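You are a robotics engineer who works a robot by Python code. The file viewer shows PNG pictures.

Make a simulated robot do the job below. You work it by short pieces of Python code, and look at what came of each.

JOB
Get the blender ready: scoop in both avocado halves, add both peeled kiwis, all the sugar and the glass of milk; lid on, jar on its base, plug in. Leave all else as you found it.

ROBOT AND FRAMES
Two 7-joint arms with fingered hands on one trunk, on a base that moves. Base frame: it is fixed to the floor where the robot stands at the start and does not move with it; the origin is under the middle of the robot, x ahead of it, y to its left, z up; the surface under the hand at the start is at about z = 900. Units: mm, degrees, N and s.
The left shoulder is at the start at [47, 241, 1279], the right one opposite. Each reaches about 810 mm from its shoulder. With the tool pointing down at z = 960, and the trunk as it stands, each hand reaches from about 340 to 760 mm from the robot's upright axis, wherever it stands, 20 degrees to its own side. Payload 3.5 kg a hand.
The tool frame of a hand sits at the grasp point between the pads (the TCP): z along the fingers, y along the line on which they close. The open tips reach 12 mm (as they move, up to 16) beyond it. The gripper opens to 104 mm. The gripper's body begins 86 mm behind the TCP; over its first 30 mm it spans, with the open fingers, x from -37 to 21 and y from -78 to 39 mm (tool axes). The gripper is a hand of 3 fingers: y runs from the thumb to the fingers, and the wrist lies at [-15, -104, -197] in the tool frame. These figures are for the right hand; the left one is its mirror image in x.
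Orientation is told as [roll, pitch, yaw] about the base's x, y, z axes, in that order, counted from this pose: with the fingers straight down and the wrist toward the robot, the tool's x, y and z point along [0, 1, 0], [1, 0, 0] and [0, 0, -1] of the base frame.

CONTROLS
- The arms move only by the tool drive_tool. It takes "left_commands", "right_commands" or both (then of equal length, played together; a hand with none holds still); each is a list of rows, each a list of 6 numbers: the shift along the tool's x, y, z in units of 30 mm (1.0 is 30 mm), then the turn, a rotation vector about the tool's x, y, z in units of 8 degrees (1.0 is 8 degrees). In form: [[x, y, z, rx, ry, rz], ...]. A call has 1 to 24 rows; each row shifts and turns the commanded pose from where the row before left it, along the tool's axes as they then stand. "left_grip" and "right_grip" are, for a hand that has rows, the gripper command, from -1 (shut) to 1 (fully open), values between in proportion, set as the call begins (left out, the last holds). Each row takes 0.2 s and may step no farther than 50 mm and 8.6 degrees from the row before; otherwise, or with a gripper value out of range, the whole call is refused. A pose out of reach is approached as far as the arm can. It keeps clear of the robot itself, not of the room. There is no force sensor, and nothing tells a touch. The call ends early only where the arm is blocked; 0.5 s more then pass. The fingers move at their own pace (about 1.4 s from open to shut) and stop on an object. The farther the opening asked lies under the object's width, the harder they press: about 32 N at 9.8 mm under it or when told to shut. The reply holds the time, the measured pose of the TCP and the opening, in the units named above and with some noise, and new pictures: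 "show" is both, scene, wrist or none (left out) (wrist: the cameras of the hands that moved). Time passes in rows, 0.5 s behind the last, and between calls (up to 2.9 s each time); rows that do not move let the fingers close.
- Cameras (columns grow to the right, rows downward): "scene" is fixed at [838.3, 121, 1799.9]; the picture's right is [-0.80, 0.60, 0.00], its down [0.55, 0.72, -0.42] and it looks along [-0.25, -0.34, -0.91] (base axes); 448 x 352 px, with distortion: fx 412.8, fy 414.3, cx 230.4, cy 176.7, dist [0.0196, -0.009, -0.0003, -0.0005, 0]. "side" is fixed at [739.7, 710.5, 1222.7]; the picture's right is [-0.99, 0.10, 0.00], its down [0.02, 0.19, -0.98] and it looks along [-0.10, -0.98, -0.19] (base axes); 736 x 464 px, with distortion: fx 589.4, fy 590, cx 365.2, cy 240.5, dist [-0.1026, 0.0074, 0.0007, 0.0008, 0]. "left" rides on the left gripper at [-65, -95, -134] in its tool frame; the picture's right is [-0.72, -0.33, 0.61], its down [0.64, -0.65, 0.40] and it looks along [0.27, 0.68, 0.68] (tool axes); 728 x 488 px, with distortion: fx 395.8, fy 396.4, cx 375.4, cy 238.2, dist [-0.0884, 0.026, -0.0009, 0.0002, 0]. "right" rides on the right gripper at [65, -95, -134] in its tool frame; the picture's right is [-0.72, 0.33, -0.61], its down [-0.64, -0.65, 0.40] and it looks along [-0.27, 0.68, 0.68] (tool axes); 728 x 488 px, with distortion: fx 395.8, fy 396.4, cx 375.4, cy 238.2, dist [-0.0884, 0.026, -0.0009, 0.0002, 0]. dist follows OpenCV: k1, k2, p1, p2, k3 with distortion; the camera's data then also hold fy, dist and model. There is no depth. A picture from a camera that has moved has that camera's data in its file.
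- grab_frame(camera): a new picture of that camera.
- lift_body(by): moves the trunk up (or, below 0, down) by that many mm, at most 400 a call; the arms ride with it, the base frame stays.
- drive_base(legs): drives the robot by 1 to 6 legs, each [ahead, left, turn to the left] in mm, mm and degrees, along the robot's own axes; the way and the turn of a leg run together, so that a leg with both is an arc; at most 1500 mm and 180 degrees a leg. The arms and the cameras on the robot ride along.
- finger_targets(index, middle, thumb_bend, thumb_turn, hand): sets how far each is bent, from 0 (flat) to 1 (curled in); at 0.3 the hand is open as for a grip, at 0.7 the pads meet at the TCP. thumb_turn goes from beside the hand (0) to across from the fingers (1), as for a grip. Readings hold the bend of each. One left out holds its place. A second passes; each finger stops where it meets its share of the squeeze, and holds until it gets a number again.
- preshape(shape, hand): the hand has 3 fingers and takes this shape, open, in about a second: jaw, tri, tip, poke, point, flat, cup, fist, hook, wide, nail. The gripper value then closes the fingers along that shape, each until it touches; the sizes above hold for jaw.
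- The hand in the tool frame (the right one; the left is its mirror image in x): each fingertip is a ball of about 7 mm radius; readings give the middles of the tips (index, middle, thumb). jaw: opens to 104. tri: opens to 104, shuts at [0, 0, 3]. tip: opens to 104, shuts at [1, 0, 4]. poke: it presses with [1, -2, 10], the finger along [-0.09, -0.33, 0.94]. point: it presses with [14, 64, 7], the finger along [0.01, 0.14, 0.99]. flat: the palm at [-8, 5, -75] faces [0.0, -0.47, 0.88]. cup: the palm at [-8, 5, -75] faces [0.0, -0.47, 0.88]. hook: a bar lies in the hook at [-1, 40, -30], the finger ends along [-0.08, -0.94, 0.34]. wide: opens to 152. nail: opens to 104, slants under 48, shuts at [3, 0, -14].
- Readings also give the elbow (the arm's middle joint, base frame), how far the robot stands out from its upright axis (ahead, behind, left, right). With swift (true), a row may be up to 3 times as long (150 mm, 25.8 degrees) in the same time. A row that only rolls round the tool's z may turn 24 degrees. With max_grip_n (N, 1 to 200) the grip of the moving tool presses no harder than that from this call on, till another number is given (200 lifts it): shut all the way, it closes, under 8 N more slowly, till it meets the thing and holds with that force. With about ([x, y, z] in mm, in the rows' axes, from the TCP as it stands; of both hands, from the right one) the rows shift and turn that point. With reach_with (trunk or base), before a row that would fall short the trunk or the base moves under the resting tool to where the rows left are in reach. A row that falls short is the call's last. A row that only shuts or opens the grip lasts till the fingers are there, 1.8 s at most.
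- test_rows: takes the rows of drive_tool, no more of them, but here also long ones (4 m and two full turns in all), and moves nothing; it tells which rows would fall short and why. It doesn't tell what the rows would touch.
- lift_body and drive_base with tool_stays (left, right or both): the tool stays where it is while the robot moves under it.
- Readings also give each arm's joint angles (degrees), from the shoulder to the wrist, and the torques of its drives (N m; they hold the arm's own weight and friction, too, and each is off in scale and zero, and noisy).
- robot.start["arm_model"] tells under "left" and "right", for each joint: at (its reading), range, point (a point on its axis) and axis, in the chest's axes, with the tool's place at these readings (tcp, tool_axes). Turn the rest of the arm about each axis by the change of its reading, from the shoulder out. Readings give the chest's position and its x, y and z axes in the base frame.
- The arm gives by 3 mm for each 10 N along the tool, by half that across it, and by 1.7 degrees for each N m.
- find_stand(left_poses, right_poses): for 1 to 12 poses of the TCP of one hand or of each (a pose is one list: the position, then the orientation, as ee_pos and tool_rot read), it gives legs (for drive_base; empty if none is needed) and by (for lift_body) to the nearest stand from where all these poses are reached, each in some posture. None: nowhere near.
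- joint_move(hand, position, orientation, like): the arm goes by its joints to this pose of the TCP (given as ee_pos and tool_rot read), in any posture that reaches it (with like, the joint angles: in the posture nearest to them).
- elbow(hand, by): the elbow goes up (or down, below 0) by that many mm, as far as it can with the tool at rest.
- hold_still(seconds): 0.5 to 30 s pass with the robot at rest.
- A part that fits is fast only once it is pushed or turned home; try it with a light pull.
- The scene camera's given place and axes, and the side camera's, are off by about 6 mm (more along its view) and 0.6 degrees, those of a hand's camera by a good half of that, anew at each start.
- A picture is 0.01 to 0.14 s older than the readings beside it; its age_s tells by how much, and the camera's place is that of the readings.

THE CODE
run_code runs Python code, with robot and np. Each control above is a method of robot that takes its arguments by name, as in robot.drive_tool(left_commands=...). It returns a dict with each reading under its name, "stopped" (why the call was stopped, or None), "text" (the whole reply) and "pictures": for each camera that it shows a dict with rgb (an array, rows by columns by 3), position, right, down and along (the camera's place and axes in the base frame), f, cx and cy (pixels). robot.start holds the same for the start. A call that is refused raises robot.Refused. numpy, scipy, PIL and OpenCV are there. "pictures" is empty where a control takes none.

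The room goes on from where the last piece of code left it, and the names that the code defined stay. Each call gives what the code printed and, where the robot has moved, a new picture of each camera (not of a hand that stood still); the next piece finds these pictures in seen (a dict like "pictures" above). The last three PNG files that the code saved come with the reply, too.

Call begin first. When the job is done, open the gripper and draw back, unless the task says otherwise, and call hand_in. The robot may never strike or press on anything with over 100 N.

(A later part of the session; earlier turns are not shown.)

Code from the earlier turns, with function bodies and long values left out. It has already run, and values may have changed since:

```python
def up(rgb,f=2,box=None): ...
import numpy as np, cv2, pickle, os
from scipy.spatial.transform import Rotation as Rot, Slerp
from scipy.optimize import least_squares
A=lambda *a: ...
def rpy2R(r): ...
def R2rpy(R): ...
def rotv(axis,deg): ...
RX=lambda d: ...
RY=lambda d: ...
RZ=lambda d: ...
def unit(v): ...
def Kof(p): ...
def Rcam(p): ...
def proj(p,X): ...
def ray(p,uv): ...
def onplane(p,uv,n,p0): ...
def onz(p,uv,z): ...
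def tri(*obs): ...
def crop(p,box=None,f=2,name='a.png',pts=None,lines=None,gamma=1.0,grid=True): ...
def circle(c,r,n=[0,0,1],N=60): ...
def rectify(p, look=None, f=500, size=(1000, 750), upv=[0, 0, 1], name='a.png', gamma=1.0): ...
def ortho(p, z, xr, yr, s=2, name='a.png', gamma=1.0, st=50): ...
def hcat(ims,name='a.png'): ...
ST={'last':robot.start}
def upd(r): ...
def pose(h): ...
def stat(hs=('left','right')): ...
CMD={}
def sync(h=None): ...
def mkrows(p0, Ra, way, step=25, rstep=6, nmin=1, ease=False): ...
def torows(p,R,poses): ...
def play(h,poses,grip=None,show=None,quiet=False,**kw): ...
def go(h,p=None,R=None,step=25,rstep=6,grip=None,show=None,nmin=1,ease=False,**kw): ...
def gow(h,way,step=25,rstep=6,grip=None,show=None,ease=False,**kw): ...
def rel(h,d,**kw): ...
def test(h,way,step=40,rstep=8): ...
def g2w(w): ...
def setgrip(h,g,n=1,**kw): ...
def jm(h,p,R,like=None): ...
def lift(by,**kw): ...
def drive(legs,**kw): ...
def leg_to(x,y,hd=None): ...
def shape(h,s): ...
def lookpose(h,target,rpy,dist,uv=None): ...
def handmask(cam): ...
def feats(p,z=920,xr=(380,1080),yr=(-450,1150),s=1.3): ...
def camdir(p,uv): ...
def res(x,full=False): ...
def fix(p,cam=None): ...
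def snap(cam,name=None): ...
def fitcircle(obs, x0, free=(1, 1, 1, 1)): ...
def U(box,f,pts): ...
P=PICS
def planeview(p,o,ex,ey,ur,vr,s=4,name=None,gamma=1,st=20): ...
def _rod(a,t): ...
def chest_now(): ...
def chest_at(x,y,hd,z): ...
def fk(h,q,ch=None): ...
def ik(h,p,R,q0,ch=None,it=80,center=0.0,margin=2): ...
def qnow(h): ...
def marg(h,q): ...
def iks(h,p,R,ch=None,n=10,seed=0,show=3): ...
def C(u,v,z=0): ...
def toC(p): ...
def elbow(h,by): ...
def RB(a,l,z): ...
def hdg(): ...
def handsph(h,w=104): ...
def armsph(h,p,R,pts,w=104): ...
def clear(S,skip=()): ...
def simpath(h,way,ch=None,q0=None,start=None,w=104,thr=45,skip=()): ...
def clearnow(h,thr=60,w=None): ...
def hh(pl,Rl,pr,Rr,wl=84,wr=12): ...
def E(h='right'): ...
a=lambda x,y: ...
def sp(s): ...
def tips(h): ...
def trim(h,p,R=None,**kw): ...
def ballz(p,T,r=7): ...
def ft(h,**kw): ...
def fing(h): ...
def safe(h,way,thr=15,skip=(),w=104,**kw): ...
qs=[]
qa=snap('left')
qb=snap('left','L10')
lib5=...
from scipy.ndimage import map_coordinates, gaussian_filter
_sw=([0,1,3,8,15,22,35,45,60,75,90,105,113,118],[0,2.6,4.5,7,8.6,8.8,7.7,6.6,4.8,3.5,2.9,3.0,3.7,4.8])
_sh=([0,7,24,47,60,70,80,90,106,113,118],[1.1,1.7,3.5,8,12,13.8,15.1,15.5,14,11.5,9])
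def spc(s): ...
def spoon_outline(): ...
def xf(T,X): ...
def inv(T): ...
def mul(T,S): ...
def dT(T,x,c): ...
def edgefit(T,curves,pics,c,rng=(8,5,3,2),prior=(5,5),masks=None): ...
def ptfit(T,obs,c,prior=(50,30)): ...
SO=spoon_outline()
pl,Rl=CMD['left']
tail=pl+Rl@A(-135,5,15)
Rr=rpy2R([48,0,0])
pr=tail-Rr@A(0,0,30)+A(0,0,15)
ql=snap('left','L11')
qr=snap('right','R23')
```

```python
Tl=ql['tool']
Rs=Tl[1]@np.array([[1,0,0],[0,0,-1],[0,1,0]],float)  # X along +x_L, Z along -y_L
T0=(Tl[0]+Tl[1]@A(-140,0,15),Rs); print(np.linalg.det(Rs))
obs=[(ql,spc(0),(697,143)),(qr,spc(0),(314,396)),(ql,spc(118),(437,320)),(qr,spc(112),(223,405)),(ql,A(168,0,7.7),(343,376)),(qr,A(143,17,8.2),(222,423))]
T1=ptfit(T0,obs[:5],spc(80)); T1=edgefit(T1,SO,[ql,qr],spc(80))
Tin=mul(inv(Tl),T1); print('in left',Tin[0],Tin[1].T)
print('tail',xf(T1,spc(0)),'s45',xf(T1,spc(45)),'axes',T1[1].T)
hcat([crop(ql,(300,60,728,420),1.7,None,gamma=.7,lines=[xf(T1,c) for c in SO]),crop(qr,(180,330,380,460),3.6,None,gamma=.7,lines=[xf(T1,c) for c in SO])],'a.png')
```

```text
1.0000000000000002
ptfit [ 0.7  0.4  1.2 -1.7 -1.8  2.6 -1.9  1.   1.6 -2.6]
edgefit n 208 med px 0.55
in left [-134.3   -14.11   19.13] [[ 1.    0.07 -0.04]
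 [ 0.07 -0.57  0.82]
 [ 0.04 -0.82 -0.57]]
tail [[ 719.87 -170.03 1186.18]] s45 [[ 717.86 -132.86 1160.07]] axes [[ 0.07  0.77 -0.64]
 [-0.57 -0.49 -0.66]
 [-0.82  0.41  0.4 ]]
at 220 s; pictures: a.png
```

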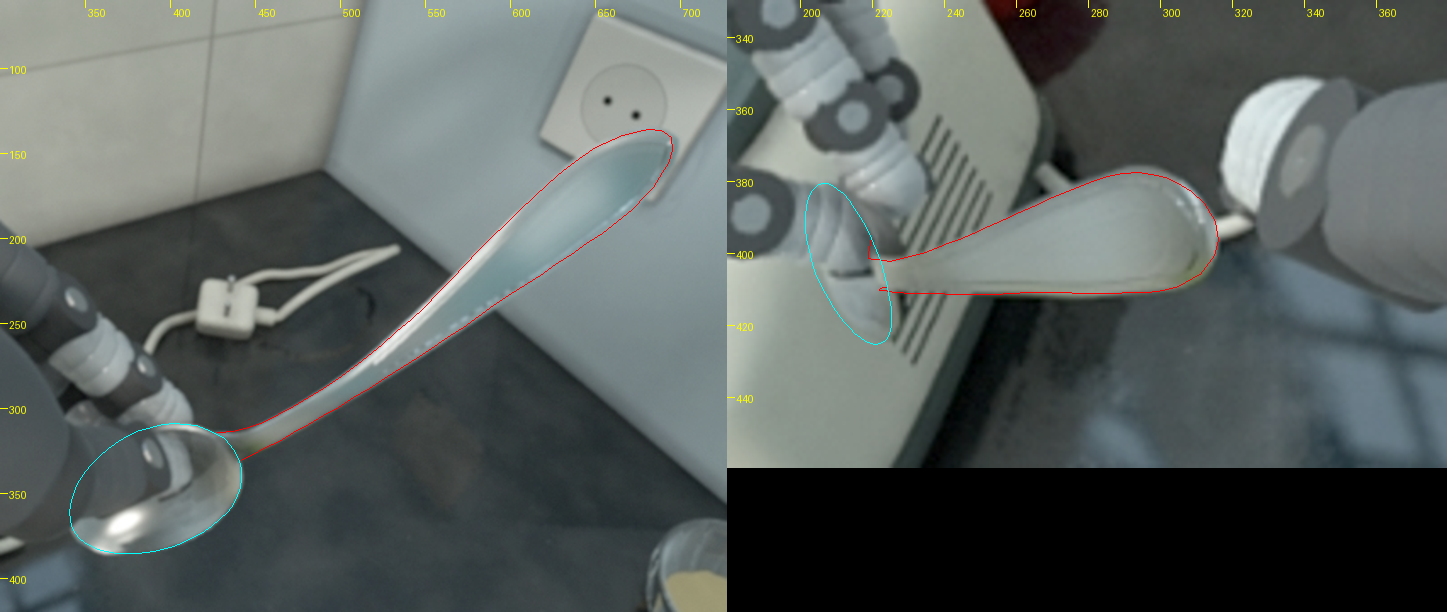

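```python
import time
def escore(T,curves,pics,masks=None):
    sc_=0;n_=0
    for ip,p in enumerate(pics):
        if 'G' not in p:
            g=cv2.GaussianBlur(p['rgb'].astype(np.float32),(0,0),1.5); p['G']=(cv2.Sobel(g,-1,1,0)/8,cv2.Sobel(g,-1,0,1)/8)
        for cv_ in curves:
            uv=proj(p,xf(T,cv_)); t=np.gradient(uv,axis=0); t/=np.linalg.norm(t,axis=1)[:,None]+1e-9
            ok=np.isfinite(uv).all(1)&(uv[:,0]>1)&(uv[:,1]>1)&(uv[:,0]<p['rgb'].shape[1]-2)&(uv[:,1]<p['rgb'].shape[0]-2)
            if masks and masks[ip] is not None: ok&=masks[ip](np.nan_to_num(uv),cv_)
            i=np.round(uv[ok]).astype(int); t=t[ok]
            v=np.linalg.norm(-p['G'][0][i[:,1],i[:,0]]*t[:,1:2]+p['G'][1][i[:,1],i[:,0]]*t[:,0:1],axis=1)
            sc_+=np.minimum(v,10).sum(); n_+=len(uv)
    return sc_/n_
pinch=xf(inv(Tin),A(0,-2,4))[0]; print('pinch in spoon',pinch)
def track(T,pics,c,curves=SO,amp=9,n=500,masks=None,seed=0,tr=1.0):
    rs=np.random.RandomState(seed); best=(escore(T,curves,pics,masks),T)
    for a,m in ((amp,n),(amp/3,n//3)):
        Tb=best[1]
        for i in range(m):
            T2=dT(Tb,np.r_[rs.randn(3)*tr*a/amp,rs.uniform(-a,a,3)],c); s=escore(T2,curves,pics,masks)
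            if s>best[0]: best=(s,T2)
    T=edgefit(best[1],curves,pics,c,rng=(5,3,2),prior=(2,3),masks=masks); print('score %.2f'%escore(T,curves,pics,masks)); return T
t=time.time(); T10=track(mul(P['L10']['tool'],Tin),[P['L10']],pinch,amp=12); print(time.time()-t)
Tin10=mul(inv(P['L10']['tool']),T10); print(np.degrees(Rot.from_matrix(Tin[1]@Tin10[1].T).as_rotvec()),xf(inv(Tin10),A(0,-2,4))[0])
def grip_on(T,s=45):
    X,Y,Z=T[1].T; a=np.radians(14); z=X*np.cos(a)+Z*np.sin(a); y=-(Z*np.cos(a)-X*np.sin(a)); R=np.c_[np.cross(y,z),y,z]
    return xf(T,spc(s)-A(0,0,1))[0]-R@A(-2.5,0,3.5),R
pr,Rr=grip_on(T1); print(pr,R2rpy(Rr),hh(*CMD['left'],pr,Rr,5,35))
simpath('right',[(pr-Rr[:,2]*60,Rr),(pr,Rr)],w=35)
crop(P['L10'],(300,60,728,420),1.7,'a.png',gamma=.7,lines=[xf(T10,c) for c in SO])
```

```text
pinch in spoon [135.31  -9.4    4.15]
edgefit n 104 med px 0.44
score 7.72
0.8889398574829102
[0.18 1.66 4.94] [135.36  -7.86   3.46]
[ 720.55 -135.   1163.14] [ 51.49  33.02 -14.91] (58, 'hand8', 'hand8')
sim right err 0.0 minmarg 10 q [  47.    5.   13.   78.   32. -101.   48.] elbC [ 379. -279. 1185.] {}
at 220 s; pictures: a.png
```

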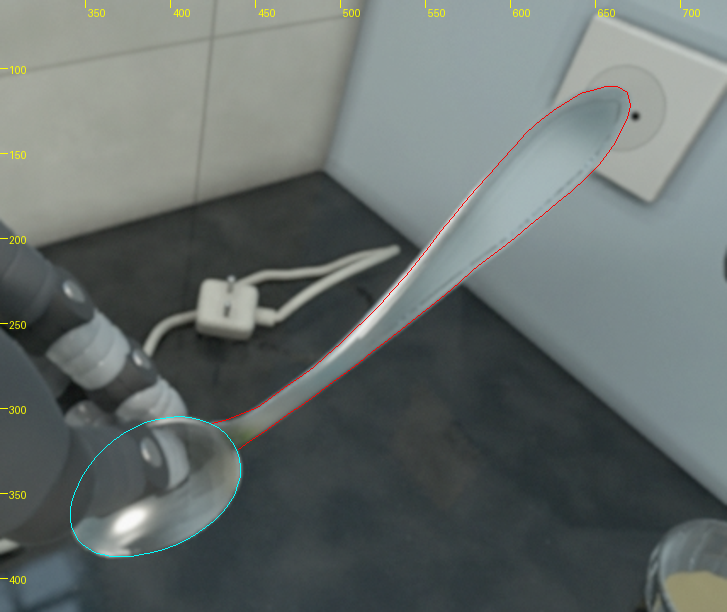

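```python
def nothand(h):
    m=handmask(h)
    def f(uv,cv_):
        i=np.clip(np.round(np.nan_to_num(uv)).astype(int),[0,0],[727,487]); return m[i[:,1],i[:,0]]>0
    return f
go('right',pr-Rr[:,2]*68,Rr,grip=g2w(40))
ql=snap('left','L12'); qr=snap('right','R24')
T2=track(mul(ql['tool'],Tin),[ql,qr],pinch,n=250,amp=8); Tin2=mul(inv(ql['tool']),T2)
print('creep',np.degrees(Rot.from_matrix(Tin2[1]@Tin[1].T).as_rotvec()),xf(inv(Tin2),A(0,-2,4))[0])
hcat([crop(ql,(300,60,728,420),1.7,None,gamma=.7,lines=[xf(T2,c) for c in SO]),crop(qr,(150,200,450,480),2.2,None,gamma=.7,lines=[xf(T2,c) for c in SO])],'a.png')
if escore(T2,SO,[ql,qr])>4.5:
    pr,Rr=grip_on(T2); print(pr,R2rpy(Rr))
    gow('right',[(pr-Rr[:,2]*55,Rr),(pr,Rr)],step=18)
    ql=snap('left','L13'); qr=snap('right','R25')
    hcat([crop(ql,(300,60,728,420),1.7,None,gamma=.7,lines=[xf(T2,c) for c in SO]),crop(qr,(150,200,450,480),2.2,None,gamma=.7,lines=[xf(T2,c) for c in SO])],'b.png')
```

```text
right at [ 727.6 -193.1 1198.5] [ 51.9  33.1 -14.8] w 38.8 err [-1.55 -0.75 -0.14] [ 0.35 -0.01 -0.11]
edgefit n 214 med px 0.77
score 7.62
creep [-4.37 -3.86 -2.23] [134.62  -9.48   4.94]
[ 725.18 -131.73 1166.94] [ 47.58  30.4  -12.38]
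right at [ 723.9 -133.6 1166.7] [ 47.6  30.4 -12.3] w 38.8 err [-1.28 -1.87 -0.24] [ 0.02 -0.01  0.07]
at 223 s; pictures: scene, right, side, a.png, b.png
```

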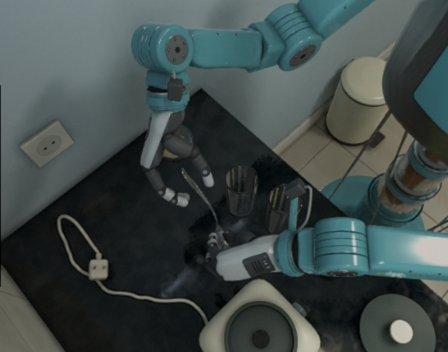

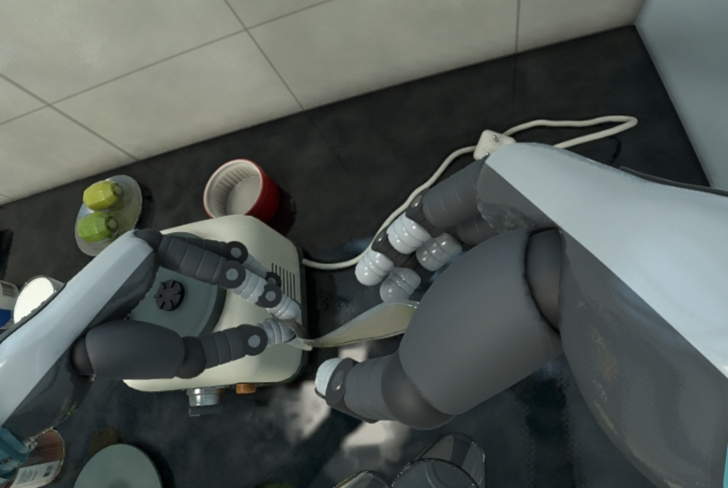

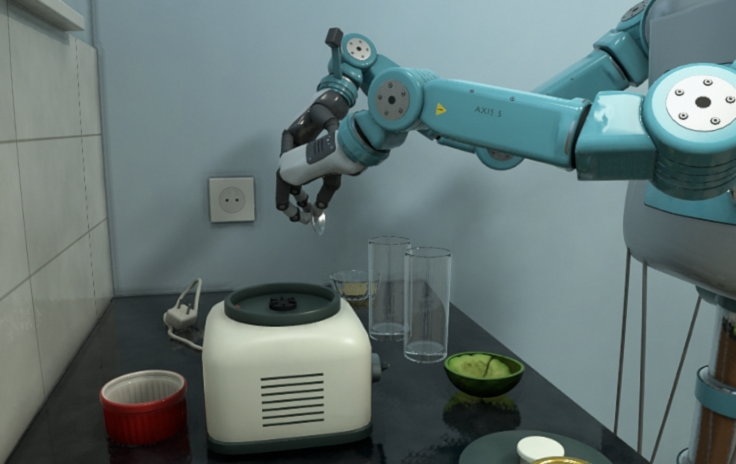

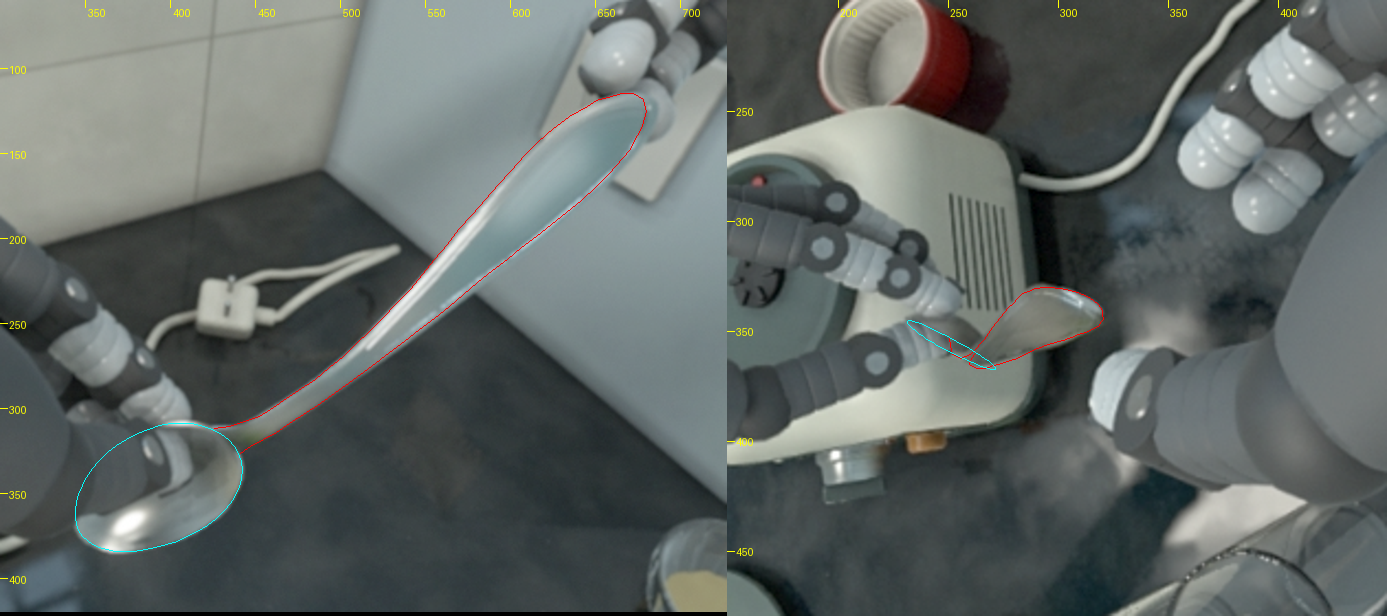

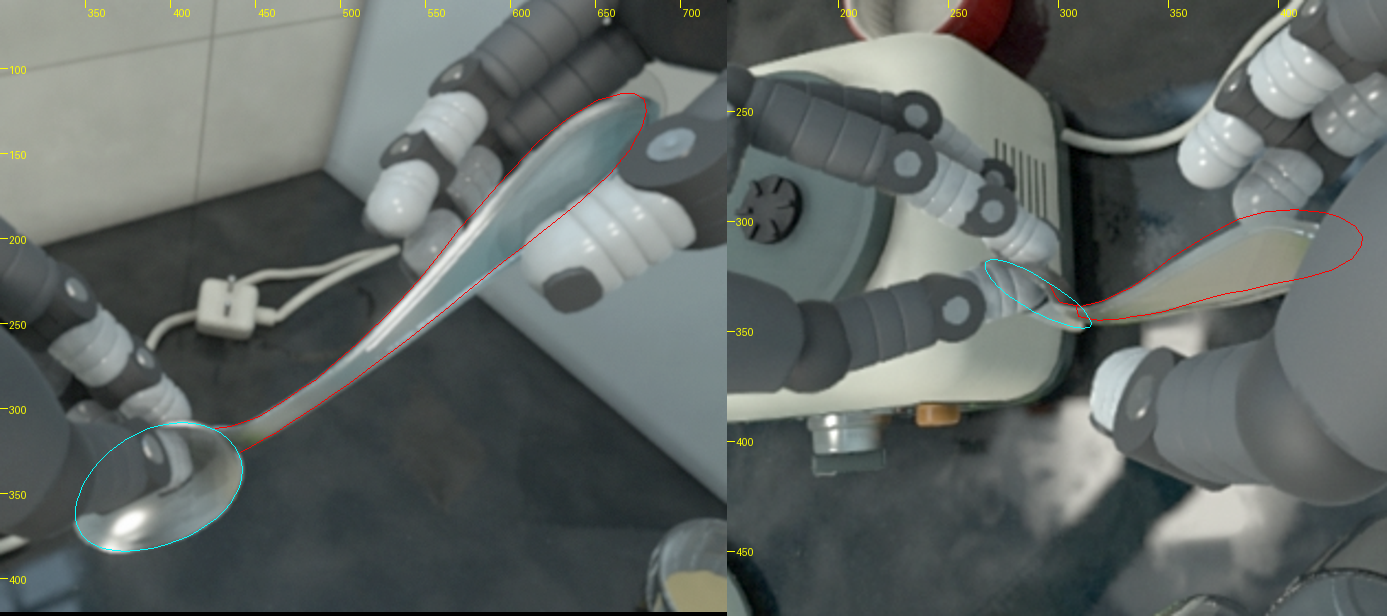

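```python
ql=snap('left'); qr=snap('right')
T3=track(mul(ql['tool'],Tin2),[ql,qr],pinch,n=150,amp=4,masks=[None,nothand('right')])
pr3,Rr3=grip_on(T3); print('off in tool',Rr.T@(pr3-pose('right')[0]))
trim('right',pr3,nmin=1)
setgrip('right',-1,n=1,max_grip_n=14); upd(robot.hold_still(seconds=.6)); fing('right')
q1l=snap('left'); q1r=snap('right')
if ST['last']['right_gripper_width']<8:
    setgrip('left',g2w(36),n=1,max_grip_n=200); upd(robot.hold_still(seconds=.6)); fing('right')
ql=snap('left','L14'); qr=snap('right','R26')
hcat([crop(q1l,(300,60,728,420),1.7,None,gamma=.7),crop(q1r,(150,200,450,480),2.2,None,gamma=.7)],'a.png')
hcat([crop(ql,(300,60,728,420),1.7,None,gamma=.7),crop(qr,(150,200,450,480),2.2,None,gamma=.7)],'b.png')
```

```text
edgefit n 196 med px 0.61
score 7.22
off in tool [ 1.83 -0.28 -0.03]
right at [ 723.8 -132.6 1170.1] [ 47.7  30.5 -12.3] w 38.8 err [-2.08 -1.96  1.84] [0.12 0.07 0.02]
right at [ 723.8 -132.7 1170.1] [ 47.8  30.5 -12.3] w 0.0 err [-2.08 -2.06  1.84] [ 0.21  0.05 -0.03]
right [[5.1, -1.1, 3.0], [-11.2, 2.8, 3.7], [-1.7, -6.4, 2.2]] [0.72, 0.71, 0.71, 1.0] 0.0 jaw
left at [ 735.2  -58.6 1110.2] [-42.    0.2   0.1] w 34.8 err [0.2 1.4 0.2] [-0.   0.2  0.1]
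right [[6.1, -1.1, 3.0], [-11.6, 2.4, 3.2], [0.6, -2.4, 0.5]] [0.72, 0.71, 0.72, 1.0] 0.0 jaw
at 229 s; pictures: scene, right, left, side, a.png, b.png
```

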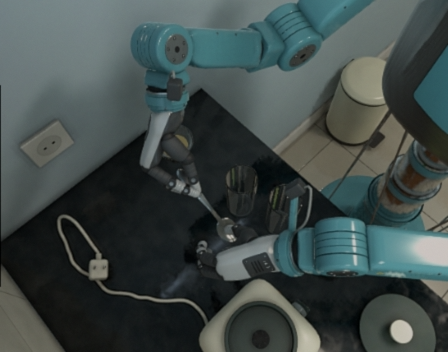

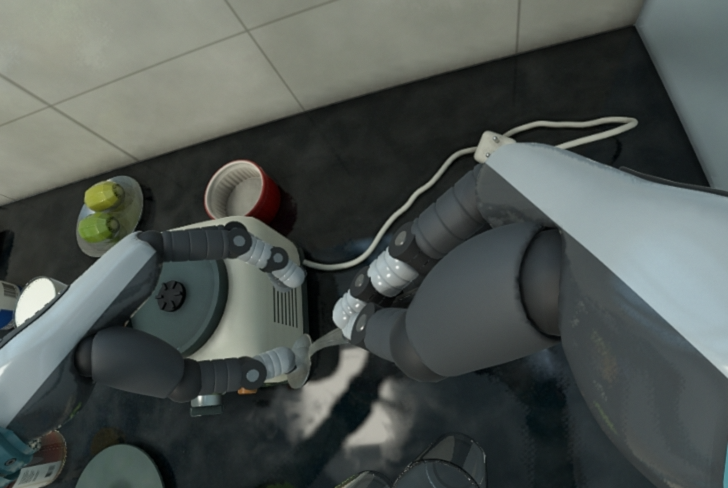

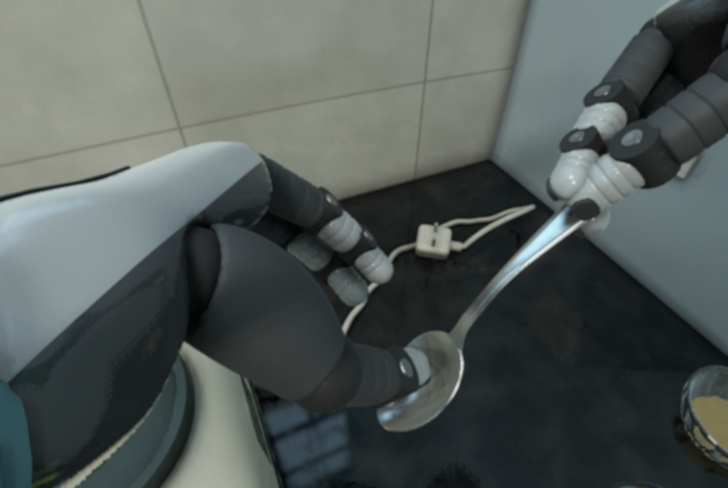

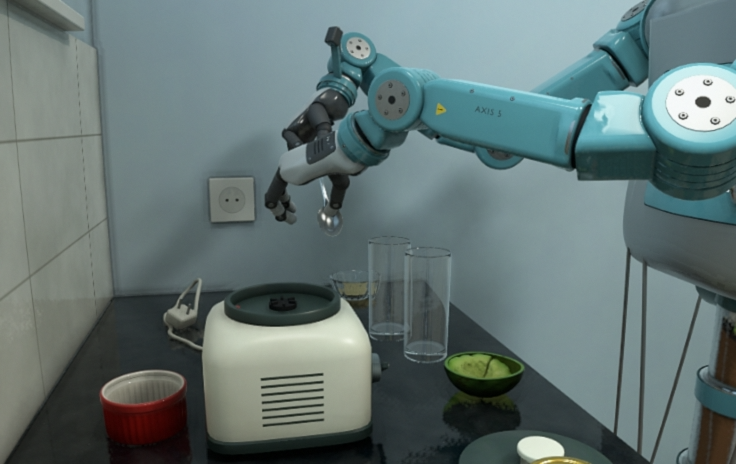

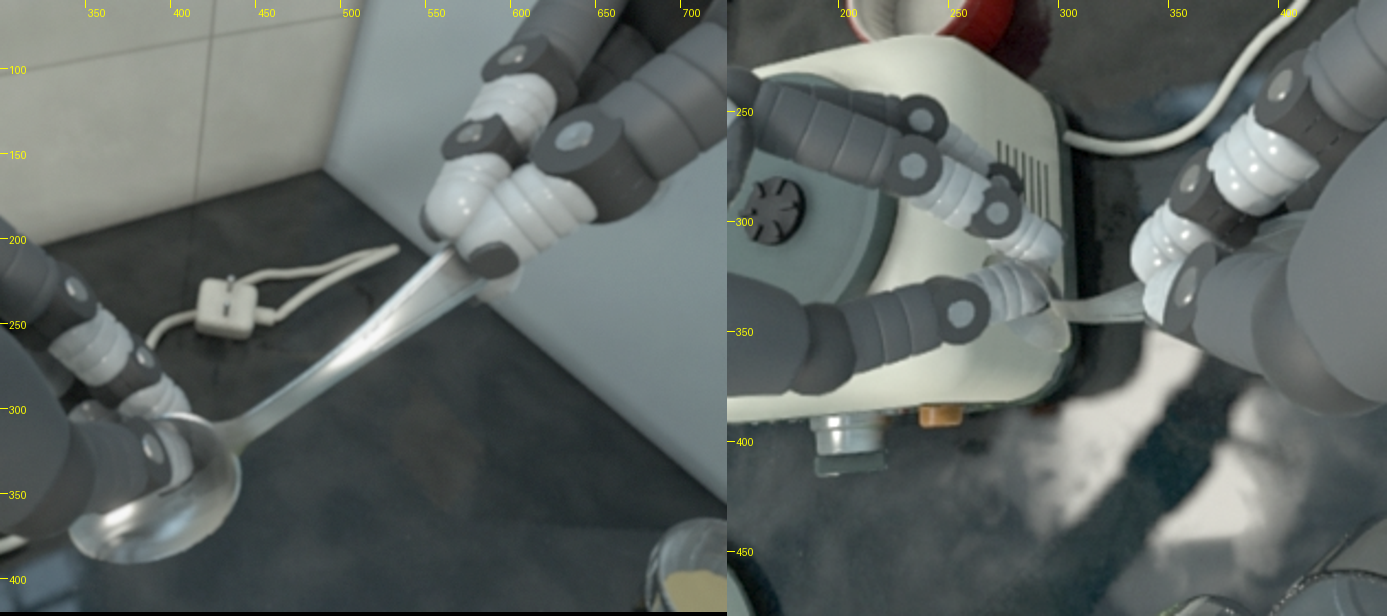

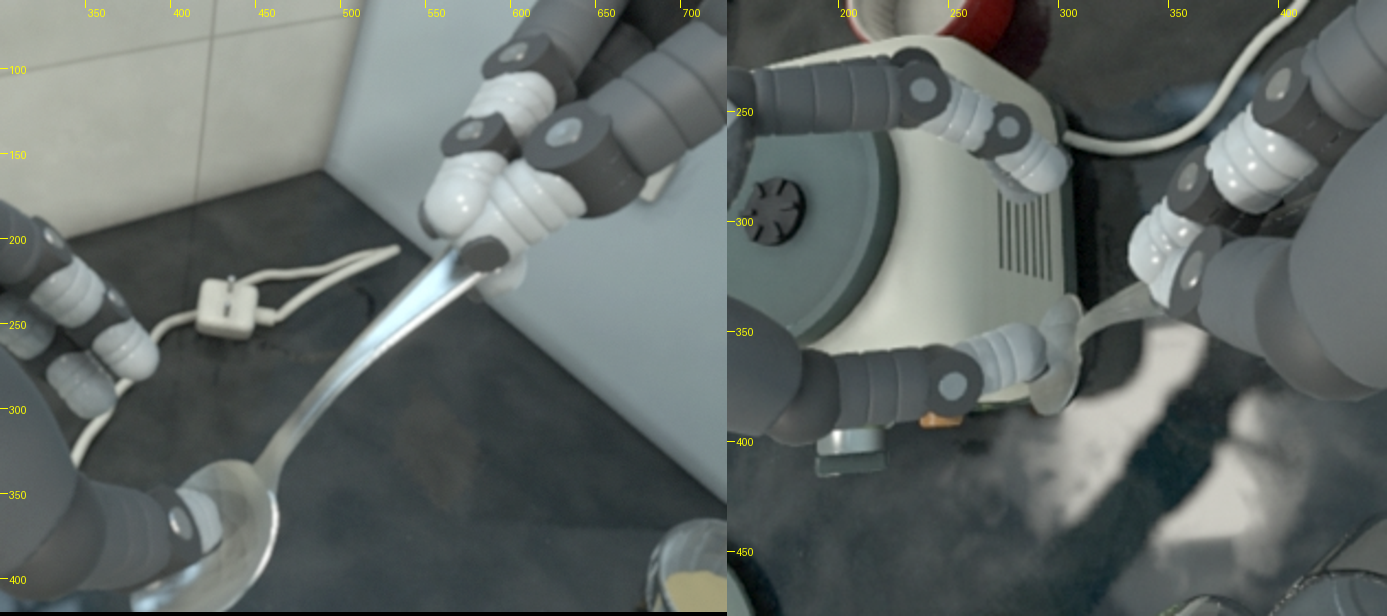

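```python
best=None
for a in (-40,-60,-80):
    Tg=(T3[0],T3[1]@RX(a))
    obs=[(ql,spc(118),(456,340)),(qr,spc(118),(310,350)),(ql,spc(58),(570,216)),(qr,spc(62),(343,335)),(ql,A(168,0,7.7),(386,424))]
    Tg=ptfit(Tg,obs,spc(80),prior=(50,60)); Tg=track(Tg,[ql,qr],spc(90),amp=6,n=200,masks=[None,nothand('right')]); s=escore(Tg,SO,[ql,qr])
    if best is None or s>best[0]: best=(s,Tg)
T4=best[1]
for h,q in(('left',ql),('right',qr)):
    Ti=mul(inv(q['tool']),T4); print(h,'origin',Ti[0],'axes',Ti[1].T.round(2).tolist()); print('  tips in spoon',xf(inv(T4),tips(h)).round(1).tolist())
hcat([crop(ql,(300,60,728,460),1.7,None,gamma=.7,lines=[xf(T4,c) for c in SO]),crop(qr,(230,200,470,420),3,None,gamma=.7,lines=[xf(T4,c) for c in SO])],'a.png')
```

```text
ptfit [ 4.3 -3.7 -1.3  9.2 -6.6  1.6  1.7  2.  -0.8 -4.1]
edgefit n 152 med px 0.81
score 5.21
ptfit [ 4.3 -3.8 -1.3  9.2 -6.6  1.5  1.7  2.  -0.8 -4. ]
edgefit n 151 med px 0.98
score 5.34
ptfit [ 4.3 -3.8 -1.3  9.2 -6.6  1.5  1.8  2.1 -0.8 -4. ]
edgefit n 159 med px 0.97
score 5.45
left origin [-132.47   11.97   13.04] axes [[0.97, -0.25, 0.0], [-0.17, -0.68, 0.71], [-0.18, -0.69, -0.7]]
  tips in spoon [[118.7, -37.5, -25.1], [135.3, -39.8, -28.7], [136.6, -3.9, 9.2]]
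right origin [  4.53  13.33 -41.93] axes [[-0.12, -0.01, 0.99], [-0.96, -0.25, -0.12], [0.25, -0.97, 0.02]]
  tips in spoon [[43.6, -2.1, 17.3], [45.9, 14.0, 9.4], [41.8, 3.8, 17.1]]
at 229 s; pictures: a.png
```

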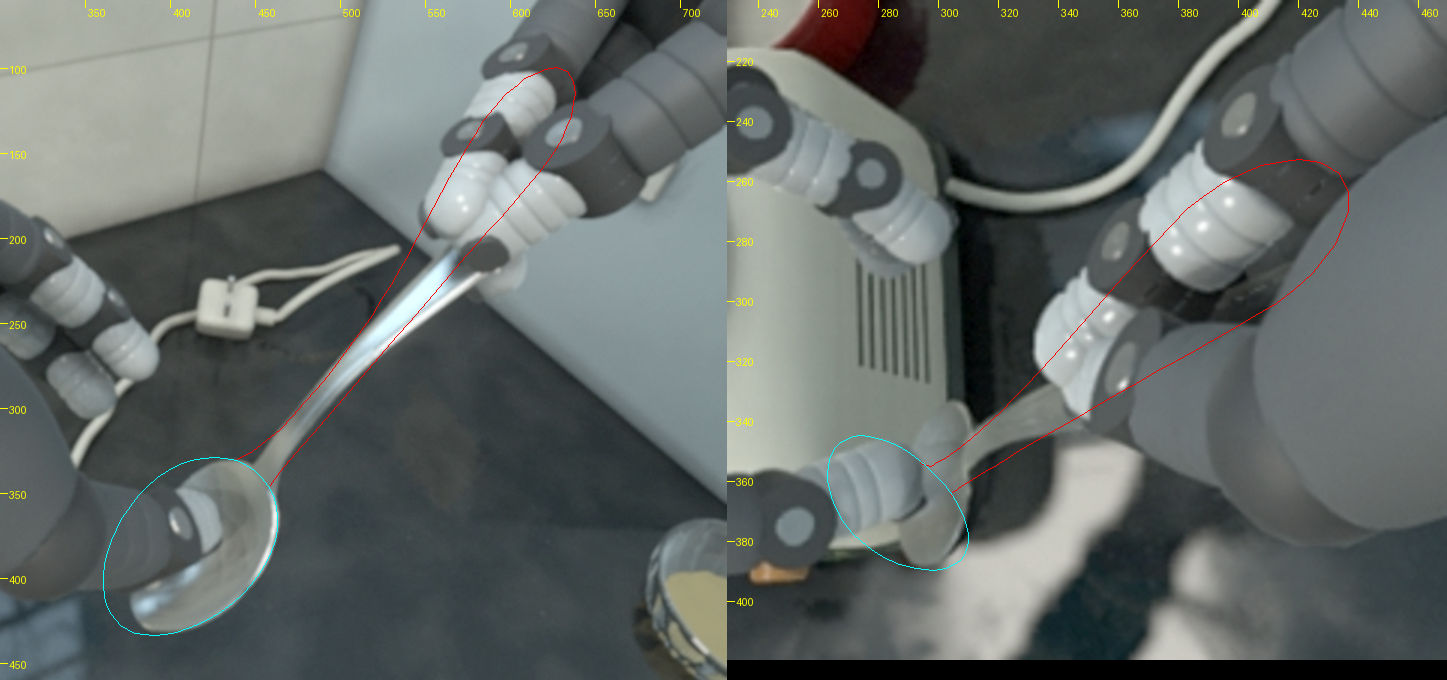

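```python
obs=[(ql,spc(118),(456,340)),(qr,spc(118),(310,350)),(ql,spc(58),(570,216)),(qr,spc(62),(343,335)),(ql,A(168,0,7.7),(386,426)),(qr,A(141,-17,8.2),(303,333)),(qr,A(141,17,8.2),(294,387))]
Tg=ptfit(T3,obs,spc(80),prior=(50,90)); T4=edgefit(Tg,SO,[ql,qr],spc(90),rng=(5,3,2),masks=[None,nothand('right')])
for h,q in(('left',ql),('right',qr)):
    Ti=mul(inv(q['tool']),T4); print(h,'origin',Ti[0],'axes',Ti[1].T.round(2).tolist()); print('  tips in spoon',xf(inv(T4),tips(h)).round(1).tolist())
hcat([crop(ql,(300,60,728,460),1.7,None,gamma=.7,lines=[xf(T4,c) for c in SO]),crop(qr,(230,200,470,420),3,None,gamma=.7,lines=[xf(T4,c) for c in SO])],'a.png')
```

```text
ptfit [ 3.5 -3.9  0.   7.9 -7.3  3.   1.1  0.4 -1.6 -9.4  0.   4.9  0.5  5.7]
edgefit n 177 med px 0.58
left origin [-135.98   -6.6    13.14] axes [[0.99, -0.14, 0.08], [-0.13, -0.99, -0.04], [0.09, 0.03, -1.0]]
  tips in spoon [[122.6, -48.7, 21.5], [139.6, -51.0, 22.1], [135.0, 1.0, 20.4]]
right origin [ -4.97  -3.01 -42.16] axes [[-0.14, 0.12, 0.98], [-0.47, -0.88, 0.05], [0.87, -0.45, 0.18]]
  tips in spoon [[41.8, -2.5, 17.3], [44.8, 2.7, 0.3], [39.9, 1.1, 12.6]]
at 229 s; pictures: a.png
```

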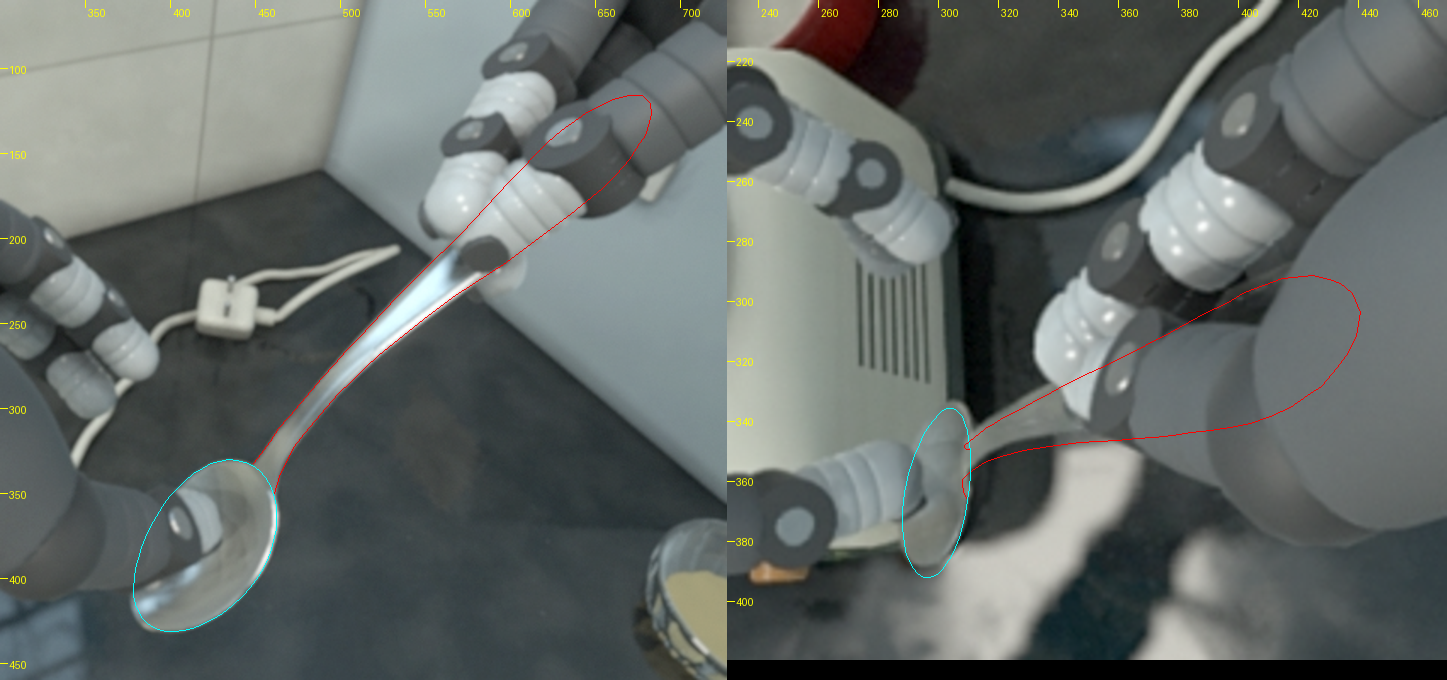

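```python
TinR=mul(inv(qr['tool']),T4)
pl,Rl=CMD['left']
go('left',pl-Rl[:,2]*45+A(0,25,0),None,step=12)
safe('left',[(A(700,120,1170),[0,-10,0])],w=60)
ims=[]
def sideL(): 
    s=snap('side'); c=proj(s,pose('left')[0]+A(0,0,45))[0]; return crop(s,(c[0]-90,c[1]-90,c[0]+90,c[1]+80),2.6,None,gamma=.7)
shape('left','hook'); fing('left'); ims.append(sideL())
setgrip('left',0,quiet=True); fing('left'); ims.append(sideL())
setgrip('left',-1,quiet=True,max_grip_n=10); fing('left'); ims.append(sideL())
hcat(ims,'a.png'); ims=[]
shape('left','tri')
for w in (30,10,2):
    setgrip('left',g2w(w),quiet=True); fing('left'); ims.append(sideL())
hcat(ims,'b.png'); fing('right')
```

```text
left at [ 735.3   -4.3 1145.5] [-42.    0.1   0.1] w 34.3 err [0.3  0.59 2.06] [-0.   0.1  0.1]
left at [ 699.2  123.8 1170.6] [  0.1 -10.3  -0.1] w 34.3 err [-0.8  3.8  0.6] [ 0.1  -0.3  -0.08]
left [[-7.9, 32.7, -15.8], [10.8, 38.0, -10.4], [-48.9, 49.4, -41.3]] [0.59, 0.51, 0.76, 0.17] 40.0 hook
left [[-6.2, 10.3, -33.5], [9.6, 12.0, -28.6], [-46.2, 50.8, -41.2]] [0.81, 0.79, 0.79, 0.13] 19.7 hook
left [[-7.4, 2.6, -52.8], [10.5, 3.8, -50.8], [-40.0, 53.6, -43.2]] [0.95, 0.94, 0.8, 0.13] 1.7 hook
left [[-9.0, 21.2, 4.2], [8.0, 22.5, 4.1], [0.2, -21.7, 2.4]] [0.59, 0.59, 0.58, 1.0] 29.6 tri
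left [[-8.5, 9.1, 2.9], [8.6, 9.7, 3.1], [-0.3, -10.7, 2.3]] [0.69, 0.68, 0.65, 1.0] 10.5 tri
left [[-9.2, 2.7, 4.4], [9.5, 3.5, 2.6], [-1.1, -5.3, 2.0]] [0.7, 0.71, 0.71, 1.0] 0.0 tri
right [[6.9, -1.6, 2.7], [-11.6, 2.4, 3.2], [0.6, -2.4, 0.5]] [0.72, 0.71, 0.72, 1.0] 0.0 jaw
at 242 s; pictures: scene, left, side, a.png, b.png
```

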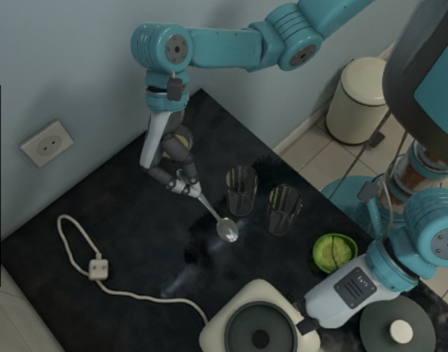

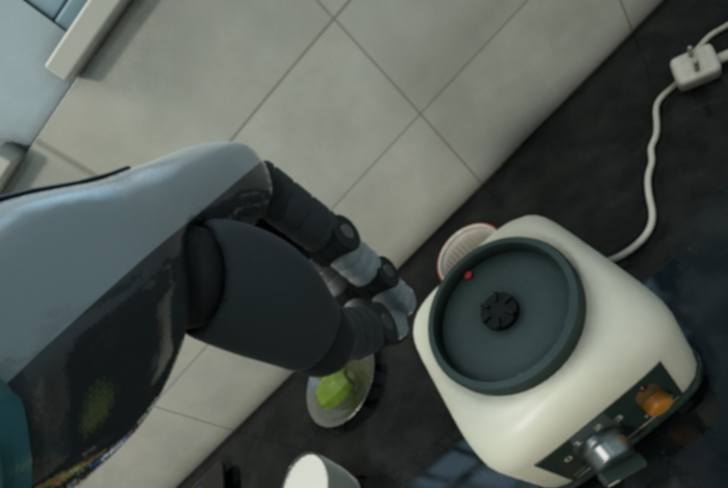

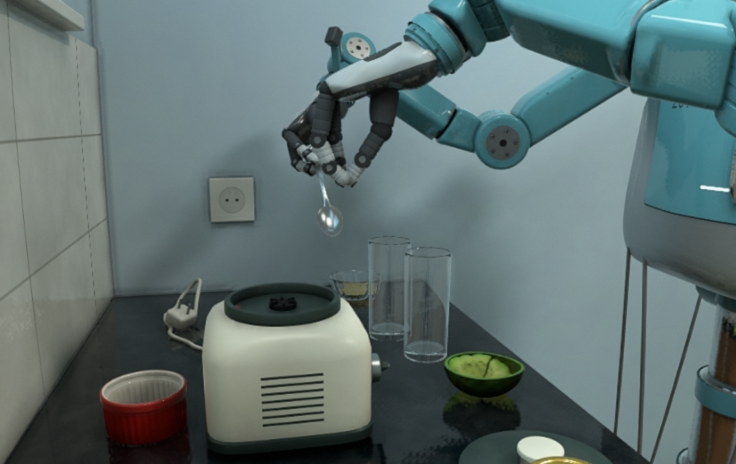

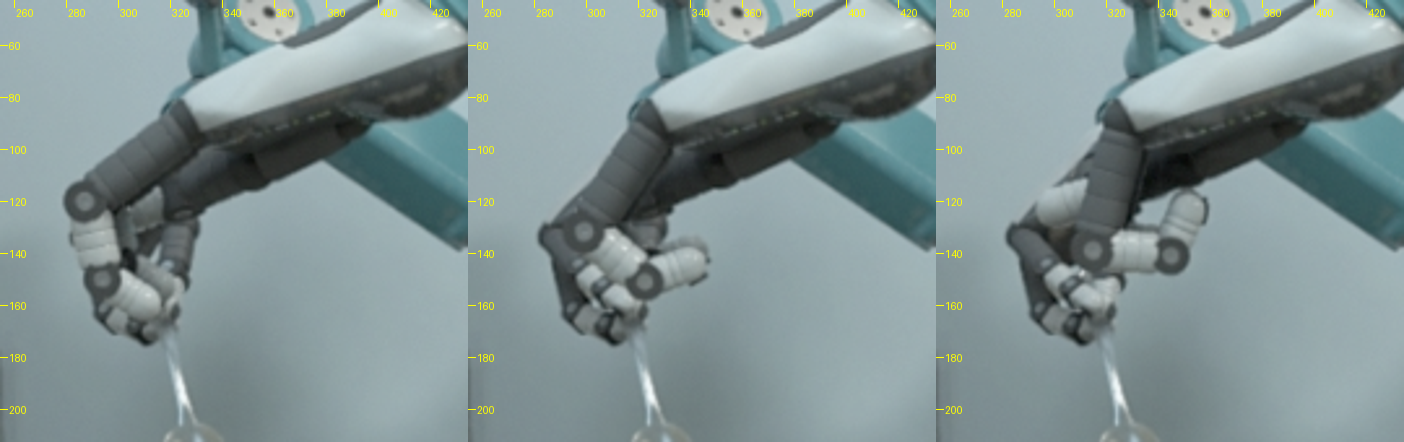

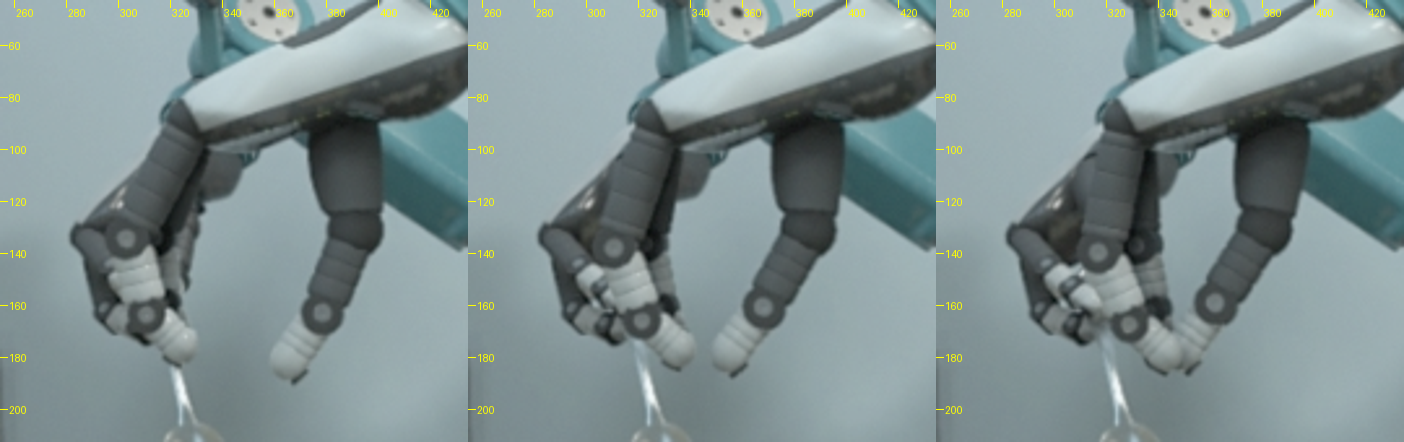

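```python
shape('left','tri'); setgrip('left',g2w(44),quiet=True,max_grip_n=200)
def spoonT(bowl,dive,tilt,yaw=0):
    R=RZ(yaw)@RX(-dive)@RY(tilt)@np.c_[[0,1,0],[-1,0,0],[0,0,1]]
    return (A(bowl)-R@A(143,0,1),R)
def left_on_bowl(T,g=45):
    X,Y,Z=T[1].T; s=np.cross(X,Z); z=-np.cos(np.radians(g))*X+np.sin(np.radians(g))*s; R=np.c_[np.cross(Z,z),Z,z]
    return xf(T,A(142,0,1.5))[0]-R@A(0,0,3.3),R
def right_cross(T,s0=36,beta=20,xc=0):
    X,Y,Z=T[1].T; a=np.radians(11); t=X*np.cos(a)+Z*np.sin(a); n=Z*np.cos(a)-X*np.sin(a); s=np.cross(t,n); b=np.radians(beta)
    x=t*np.cos(b)-s*np.sin(b); z=t*np.sin(b)+s*np.cos(b); R=np.c_[x,n,z]
    return xf(T,spc(s0)-A(0,0,1))[0]-R@A(xc,0,3.0),R
def ikpath(h,start,q,way,w):
    best={};worst=0;mm=999
    for p,R in mkrows(*start,way,40,10):
        q,e=ik(h,p,R,q,None,it=25,margin=0); worst=max(worst,e); mm=min(mm,marg(h,q))
    o=clear(armsph(h,p,R,fk(h,q)[2],w)); k=min(o,key=lambda k:o[k][0])
    return q,'e%.0f m%.0f %s%s'%(worst,mm,k,o[k][0])
for bowl in ([730,-40,1190],):
  for dive in (5,25):
    for tilt in (25,45):
        T=spoonT(bowl,dive,tilt); r1=mul(T,inv(TinR)); l=left_on_bowl(T); r2=right_cross(T)
        q,a=ikpath('right',CMD['right'],qnow('right'),[r1],5); q2,b=ikpath('right',r1,q,[r2],30); ql_,c=ikpath('left',CMD['left'],qnow('left'),[l],40)
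        print(dive,tilt,'| R1',a,np.round(q),'| R2',b,'| L',c,hh(*l,*r1,44,5)[0],hh(*l,*r2,5,30)[0])
```

```text
5 25 | R1 e0 m18 wallR59 [ 46.   7.  23.  69.  55. -96.  70.] | R2 e0 m22 glass1112 | L e0 m10 base79 72 76
5 45 | R1 e0 m11 wallR59 [  52.    8.   21.   63.   50. -104.   87.] | R2 e0 m12 wallR137 | L e0 m29 base123 72 76
25 25 | R1 e0 m12 wallR101 [  52.    8.   12.   78.   42. -103.   78.] | R2 e0 m14 wallR116 | L e0 m0 base52 72 76
25 45 | R1 e0 m4 wallR108 [  58.    8.   11.   71.   37. -111.   94.] | R2 e0 m5 wallR78 | L e0 m16 base84 72 76
at 245 s; pictures: scene, left, side
```

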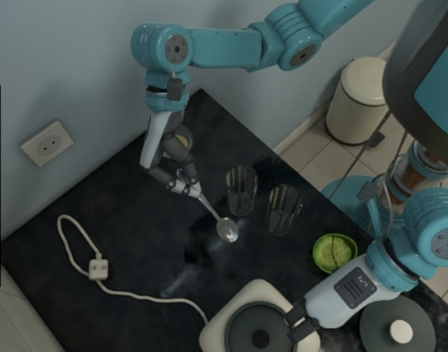

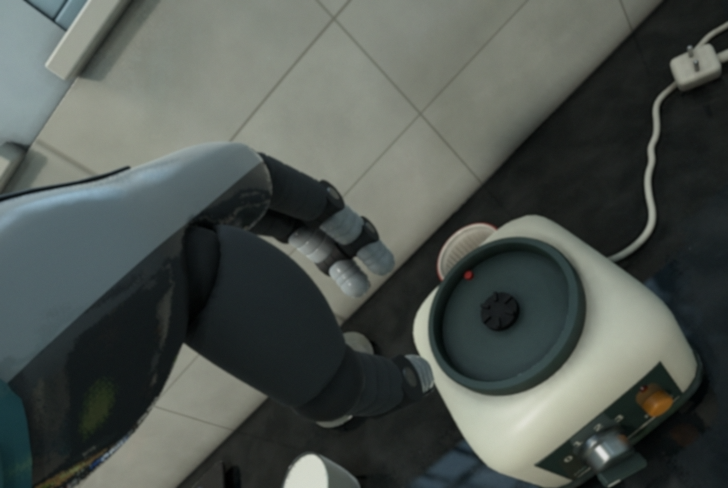

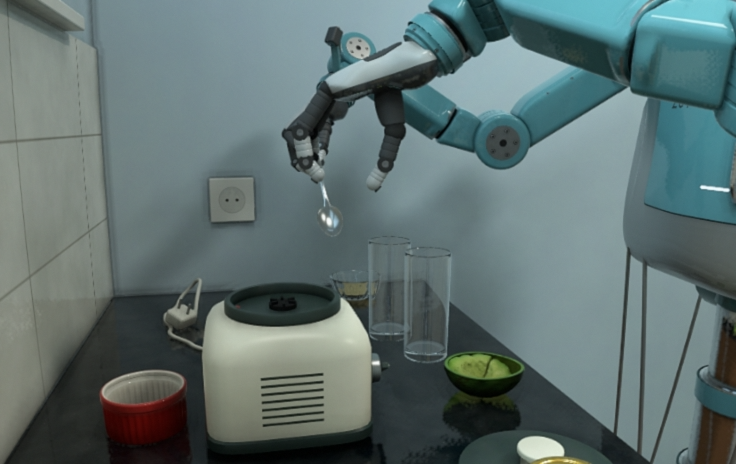

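```python
TH=spoonT([735,-40,1175],10,38); r1=mul(TH,inv(TinR)); l=left_on_bowl(TH)
lpre=(l[0]-l[1][:,2]*70,l[1])
safe('left',[lpre],w=44); 
print(min(hh(*CMD['left'],p,R,44,5)[0] for p,R in mkrows(*CMD['right'],[r1])))
safe('right',[r1],w=5,step=12,rstep=4); E(); fing('right')
ql=snap('left','L15'); qr=snap('right','R27')
T5=track(mul(qr['tool'],TinR),[ql,qr],spc(45),amp=7,n=300,masks=[nothand('left'),nothand('right')])
def showT(T,ql,qr,name='a.png',curves=None,bl=(300,100,728,460),br=(60,120,470,460),f=1.75):
    L=[xf(T,c) for c in (curves or SO)]
    hcat([crop(ql,bl,f,None,gamma=.75,lines=L),crop(qr,br,f,None,gamma=.75,lines=L)],name)
showT(T5,ql,qr)
```

```text
left at [ 694.6   17.  1198. ] [-61.1 -50.7  12.6] w 43.1 err [0.14 1.33 0.01] [-0.12  0.18 -0.02]
126
right at [ 742.4 -140.1 1198.8] [89.8 65.4 -4.6] w 0.0 err [-0.95 -0.74  0.49] [ 0.08  0.23 -0.06]
   elbow C [ 377.75 -313.09 1196.7 ] q [49.3, 12.5, 11.9, 66.1, 56.1, -97.3, 85.1]
right [[6.9, -1.6, 2.7], [-11.6, 2.4, 3.2], [0.6, -2.4, 0.5]] [0.72, 0.71, 0.72, 1.0] 0.0 jaw
edgefit n 187 med px 0.57
score 7.39
at 252 s; pictures: scene, right, left, side, a.png
```

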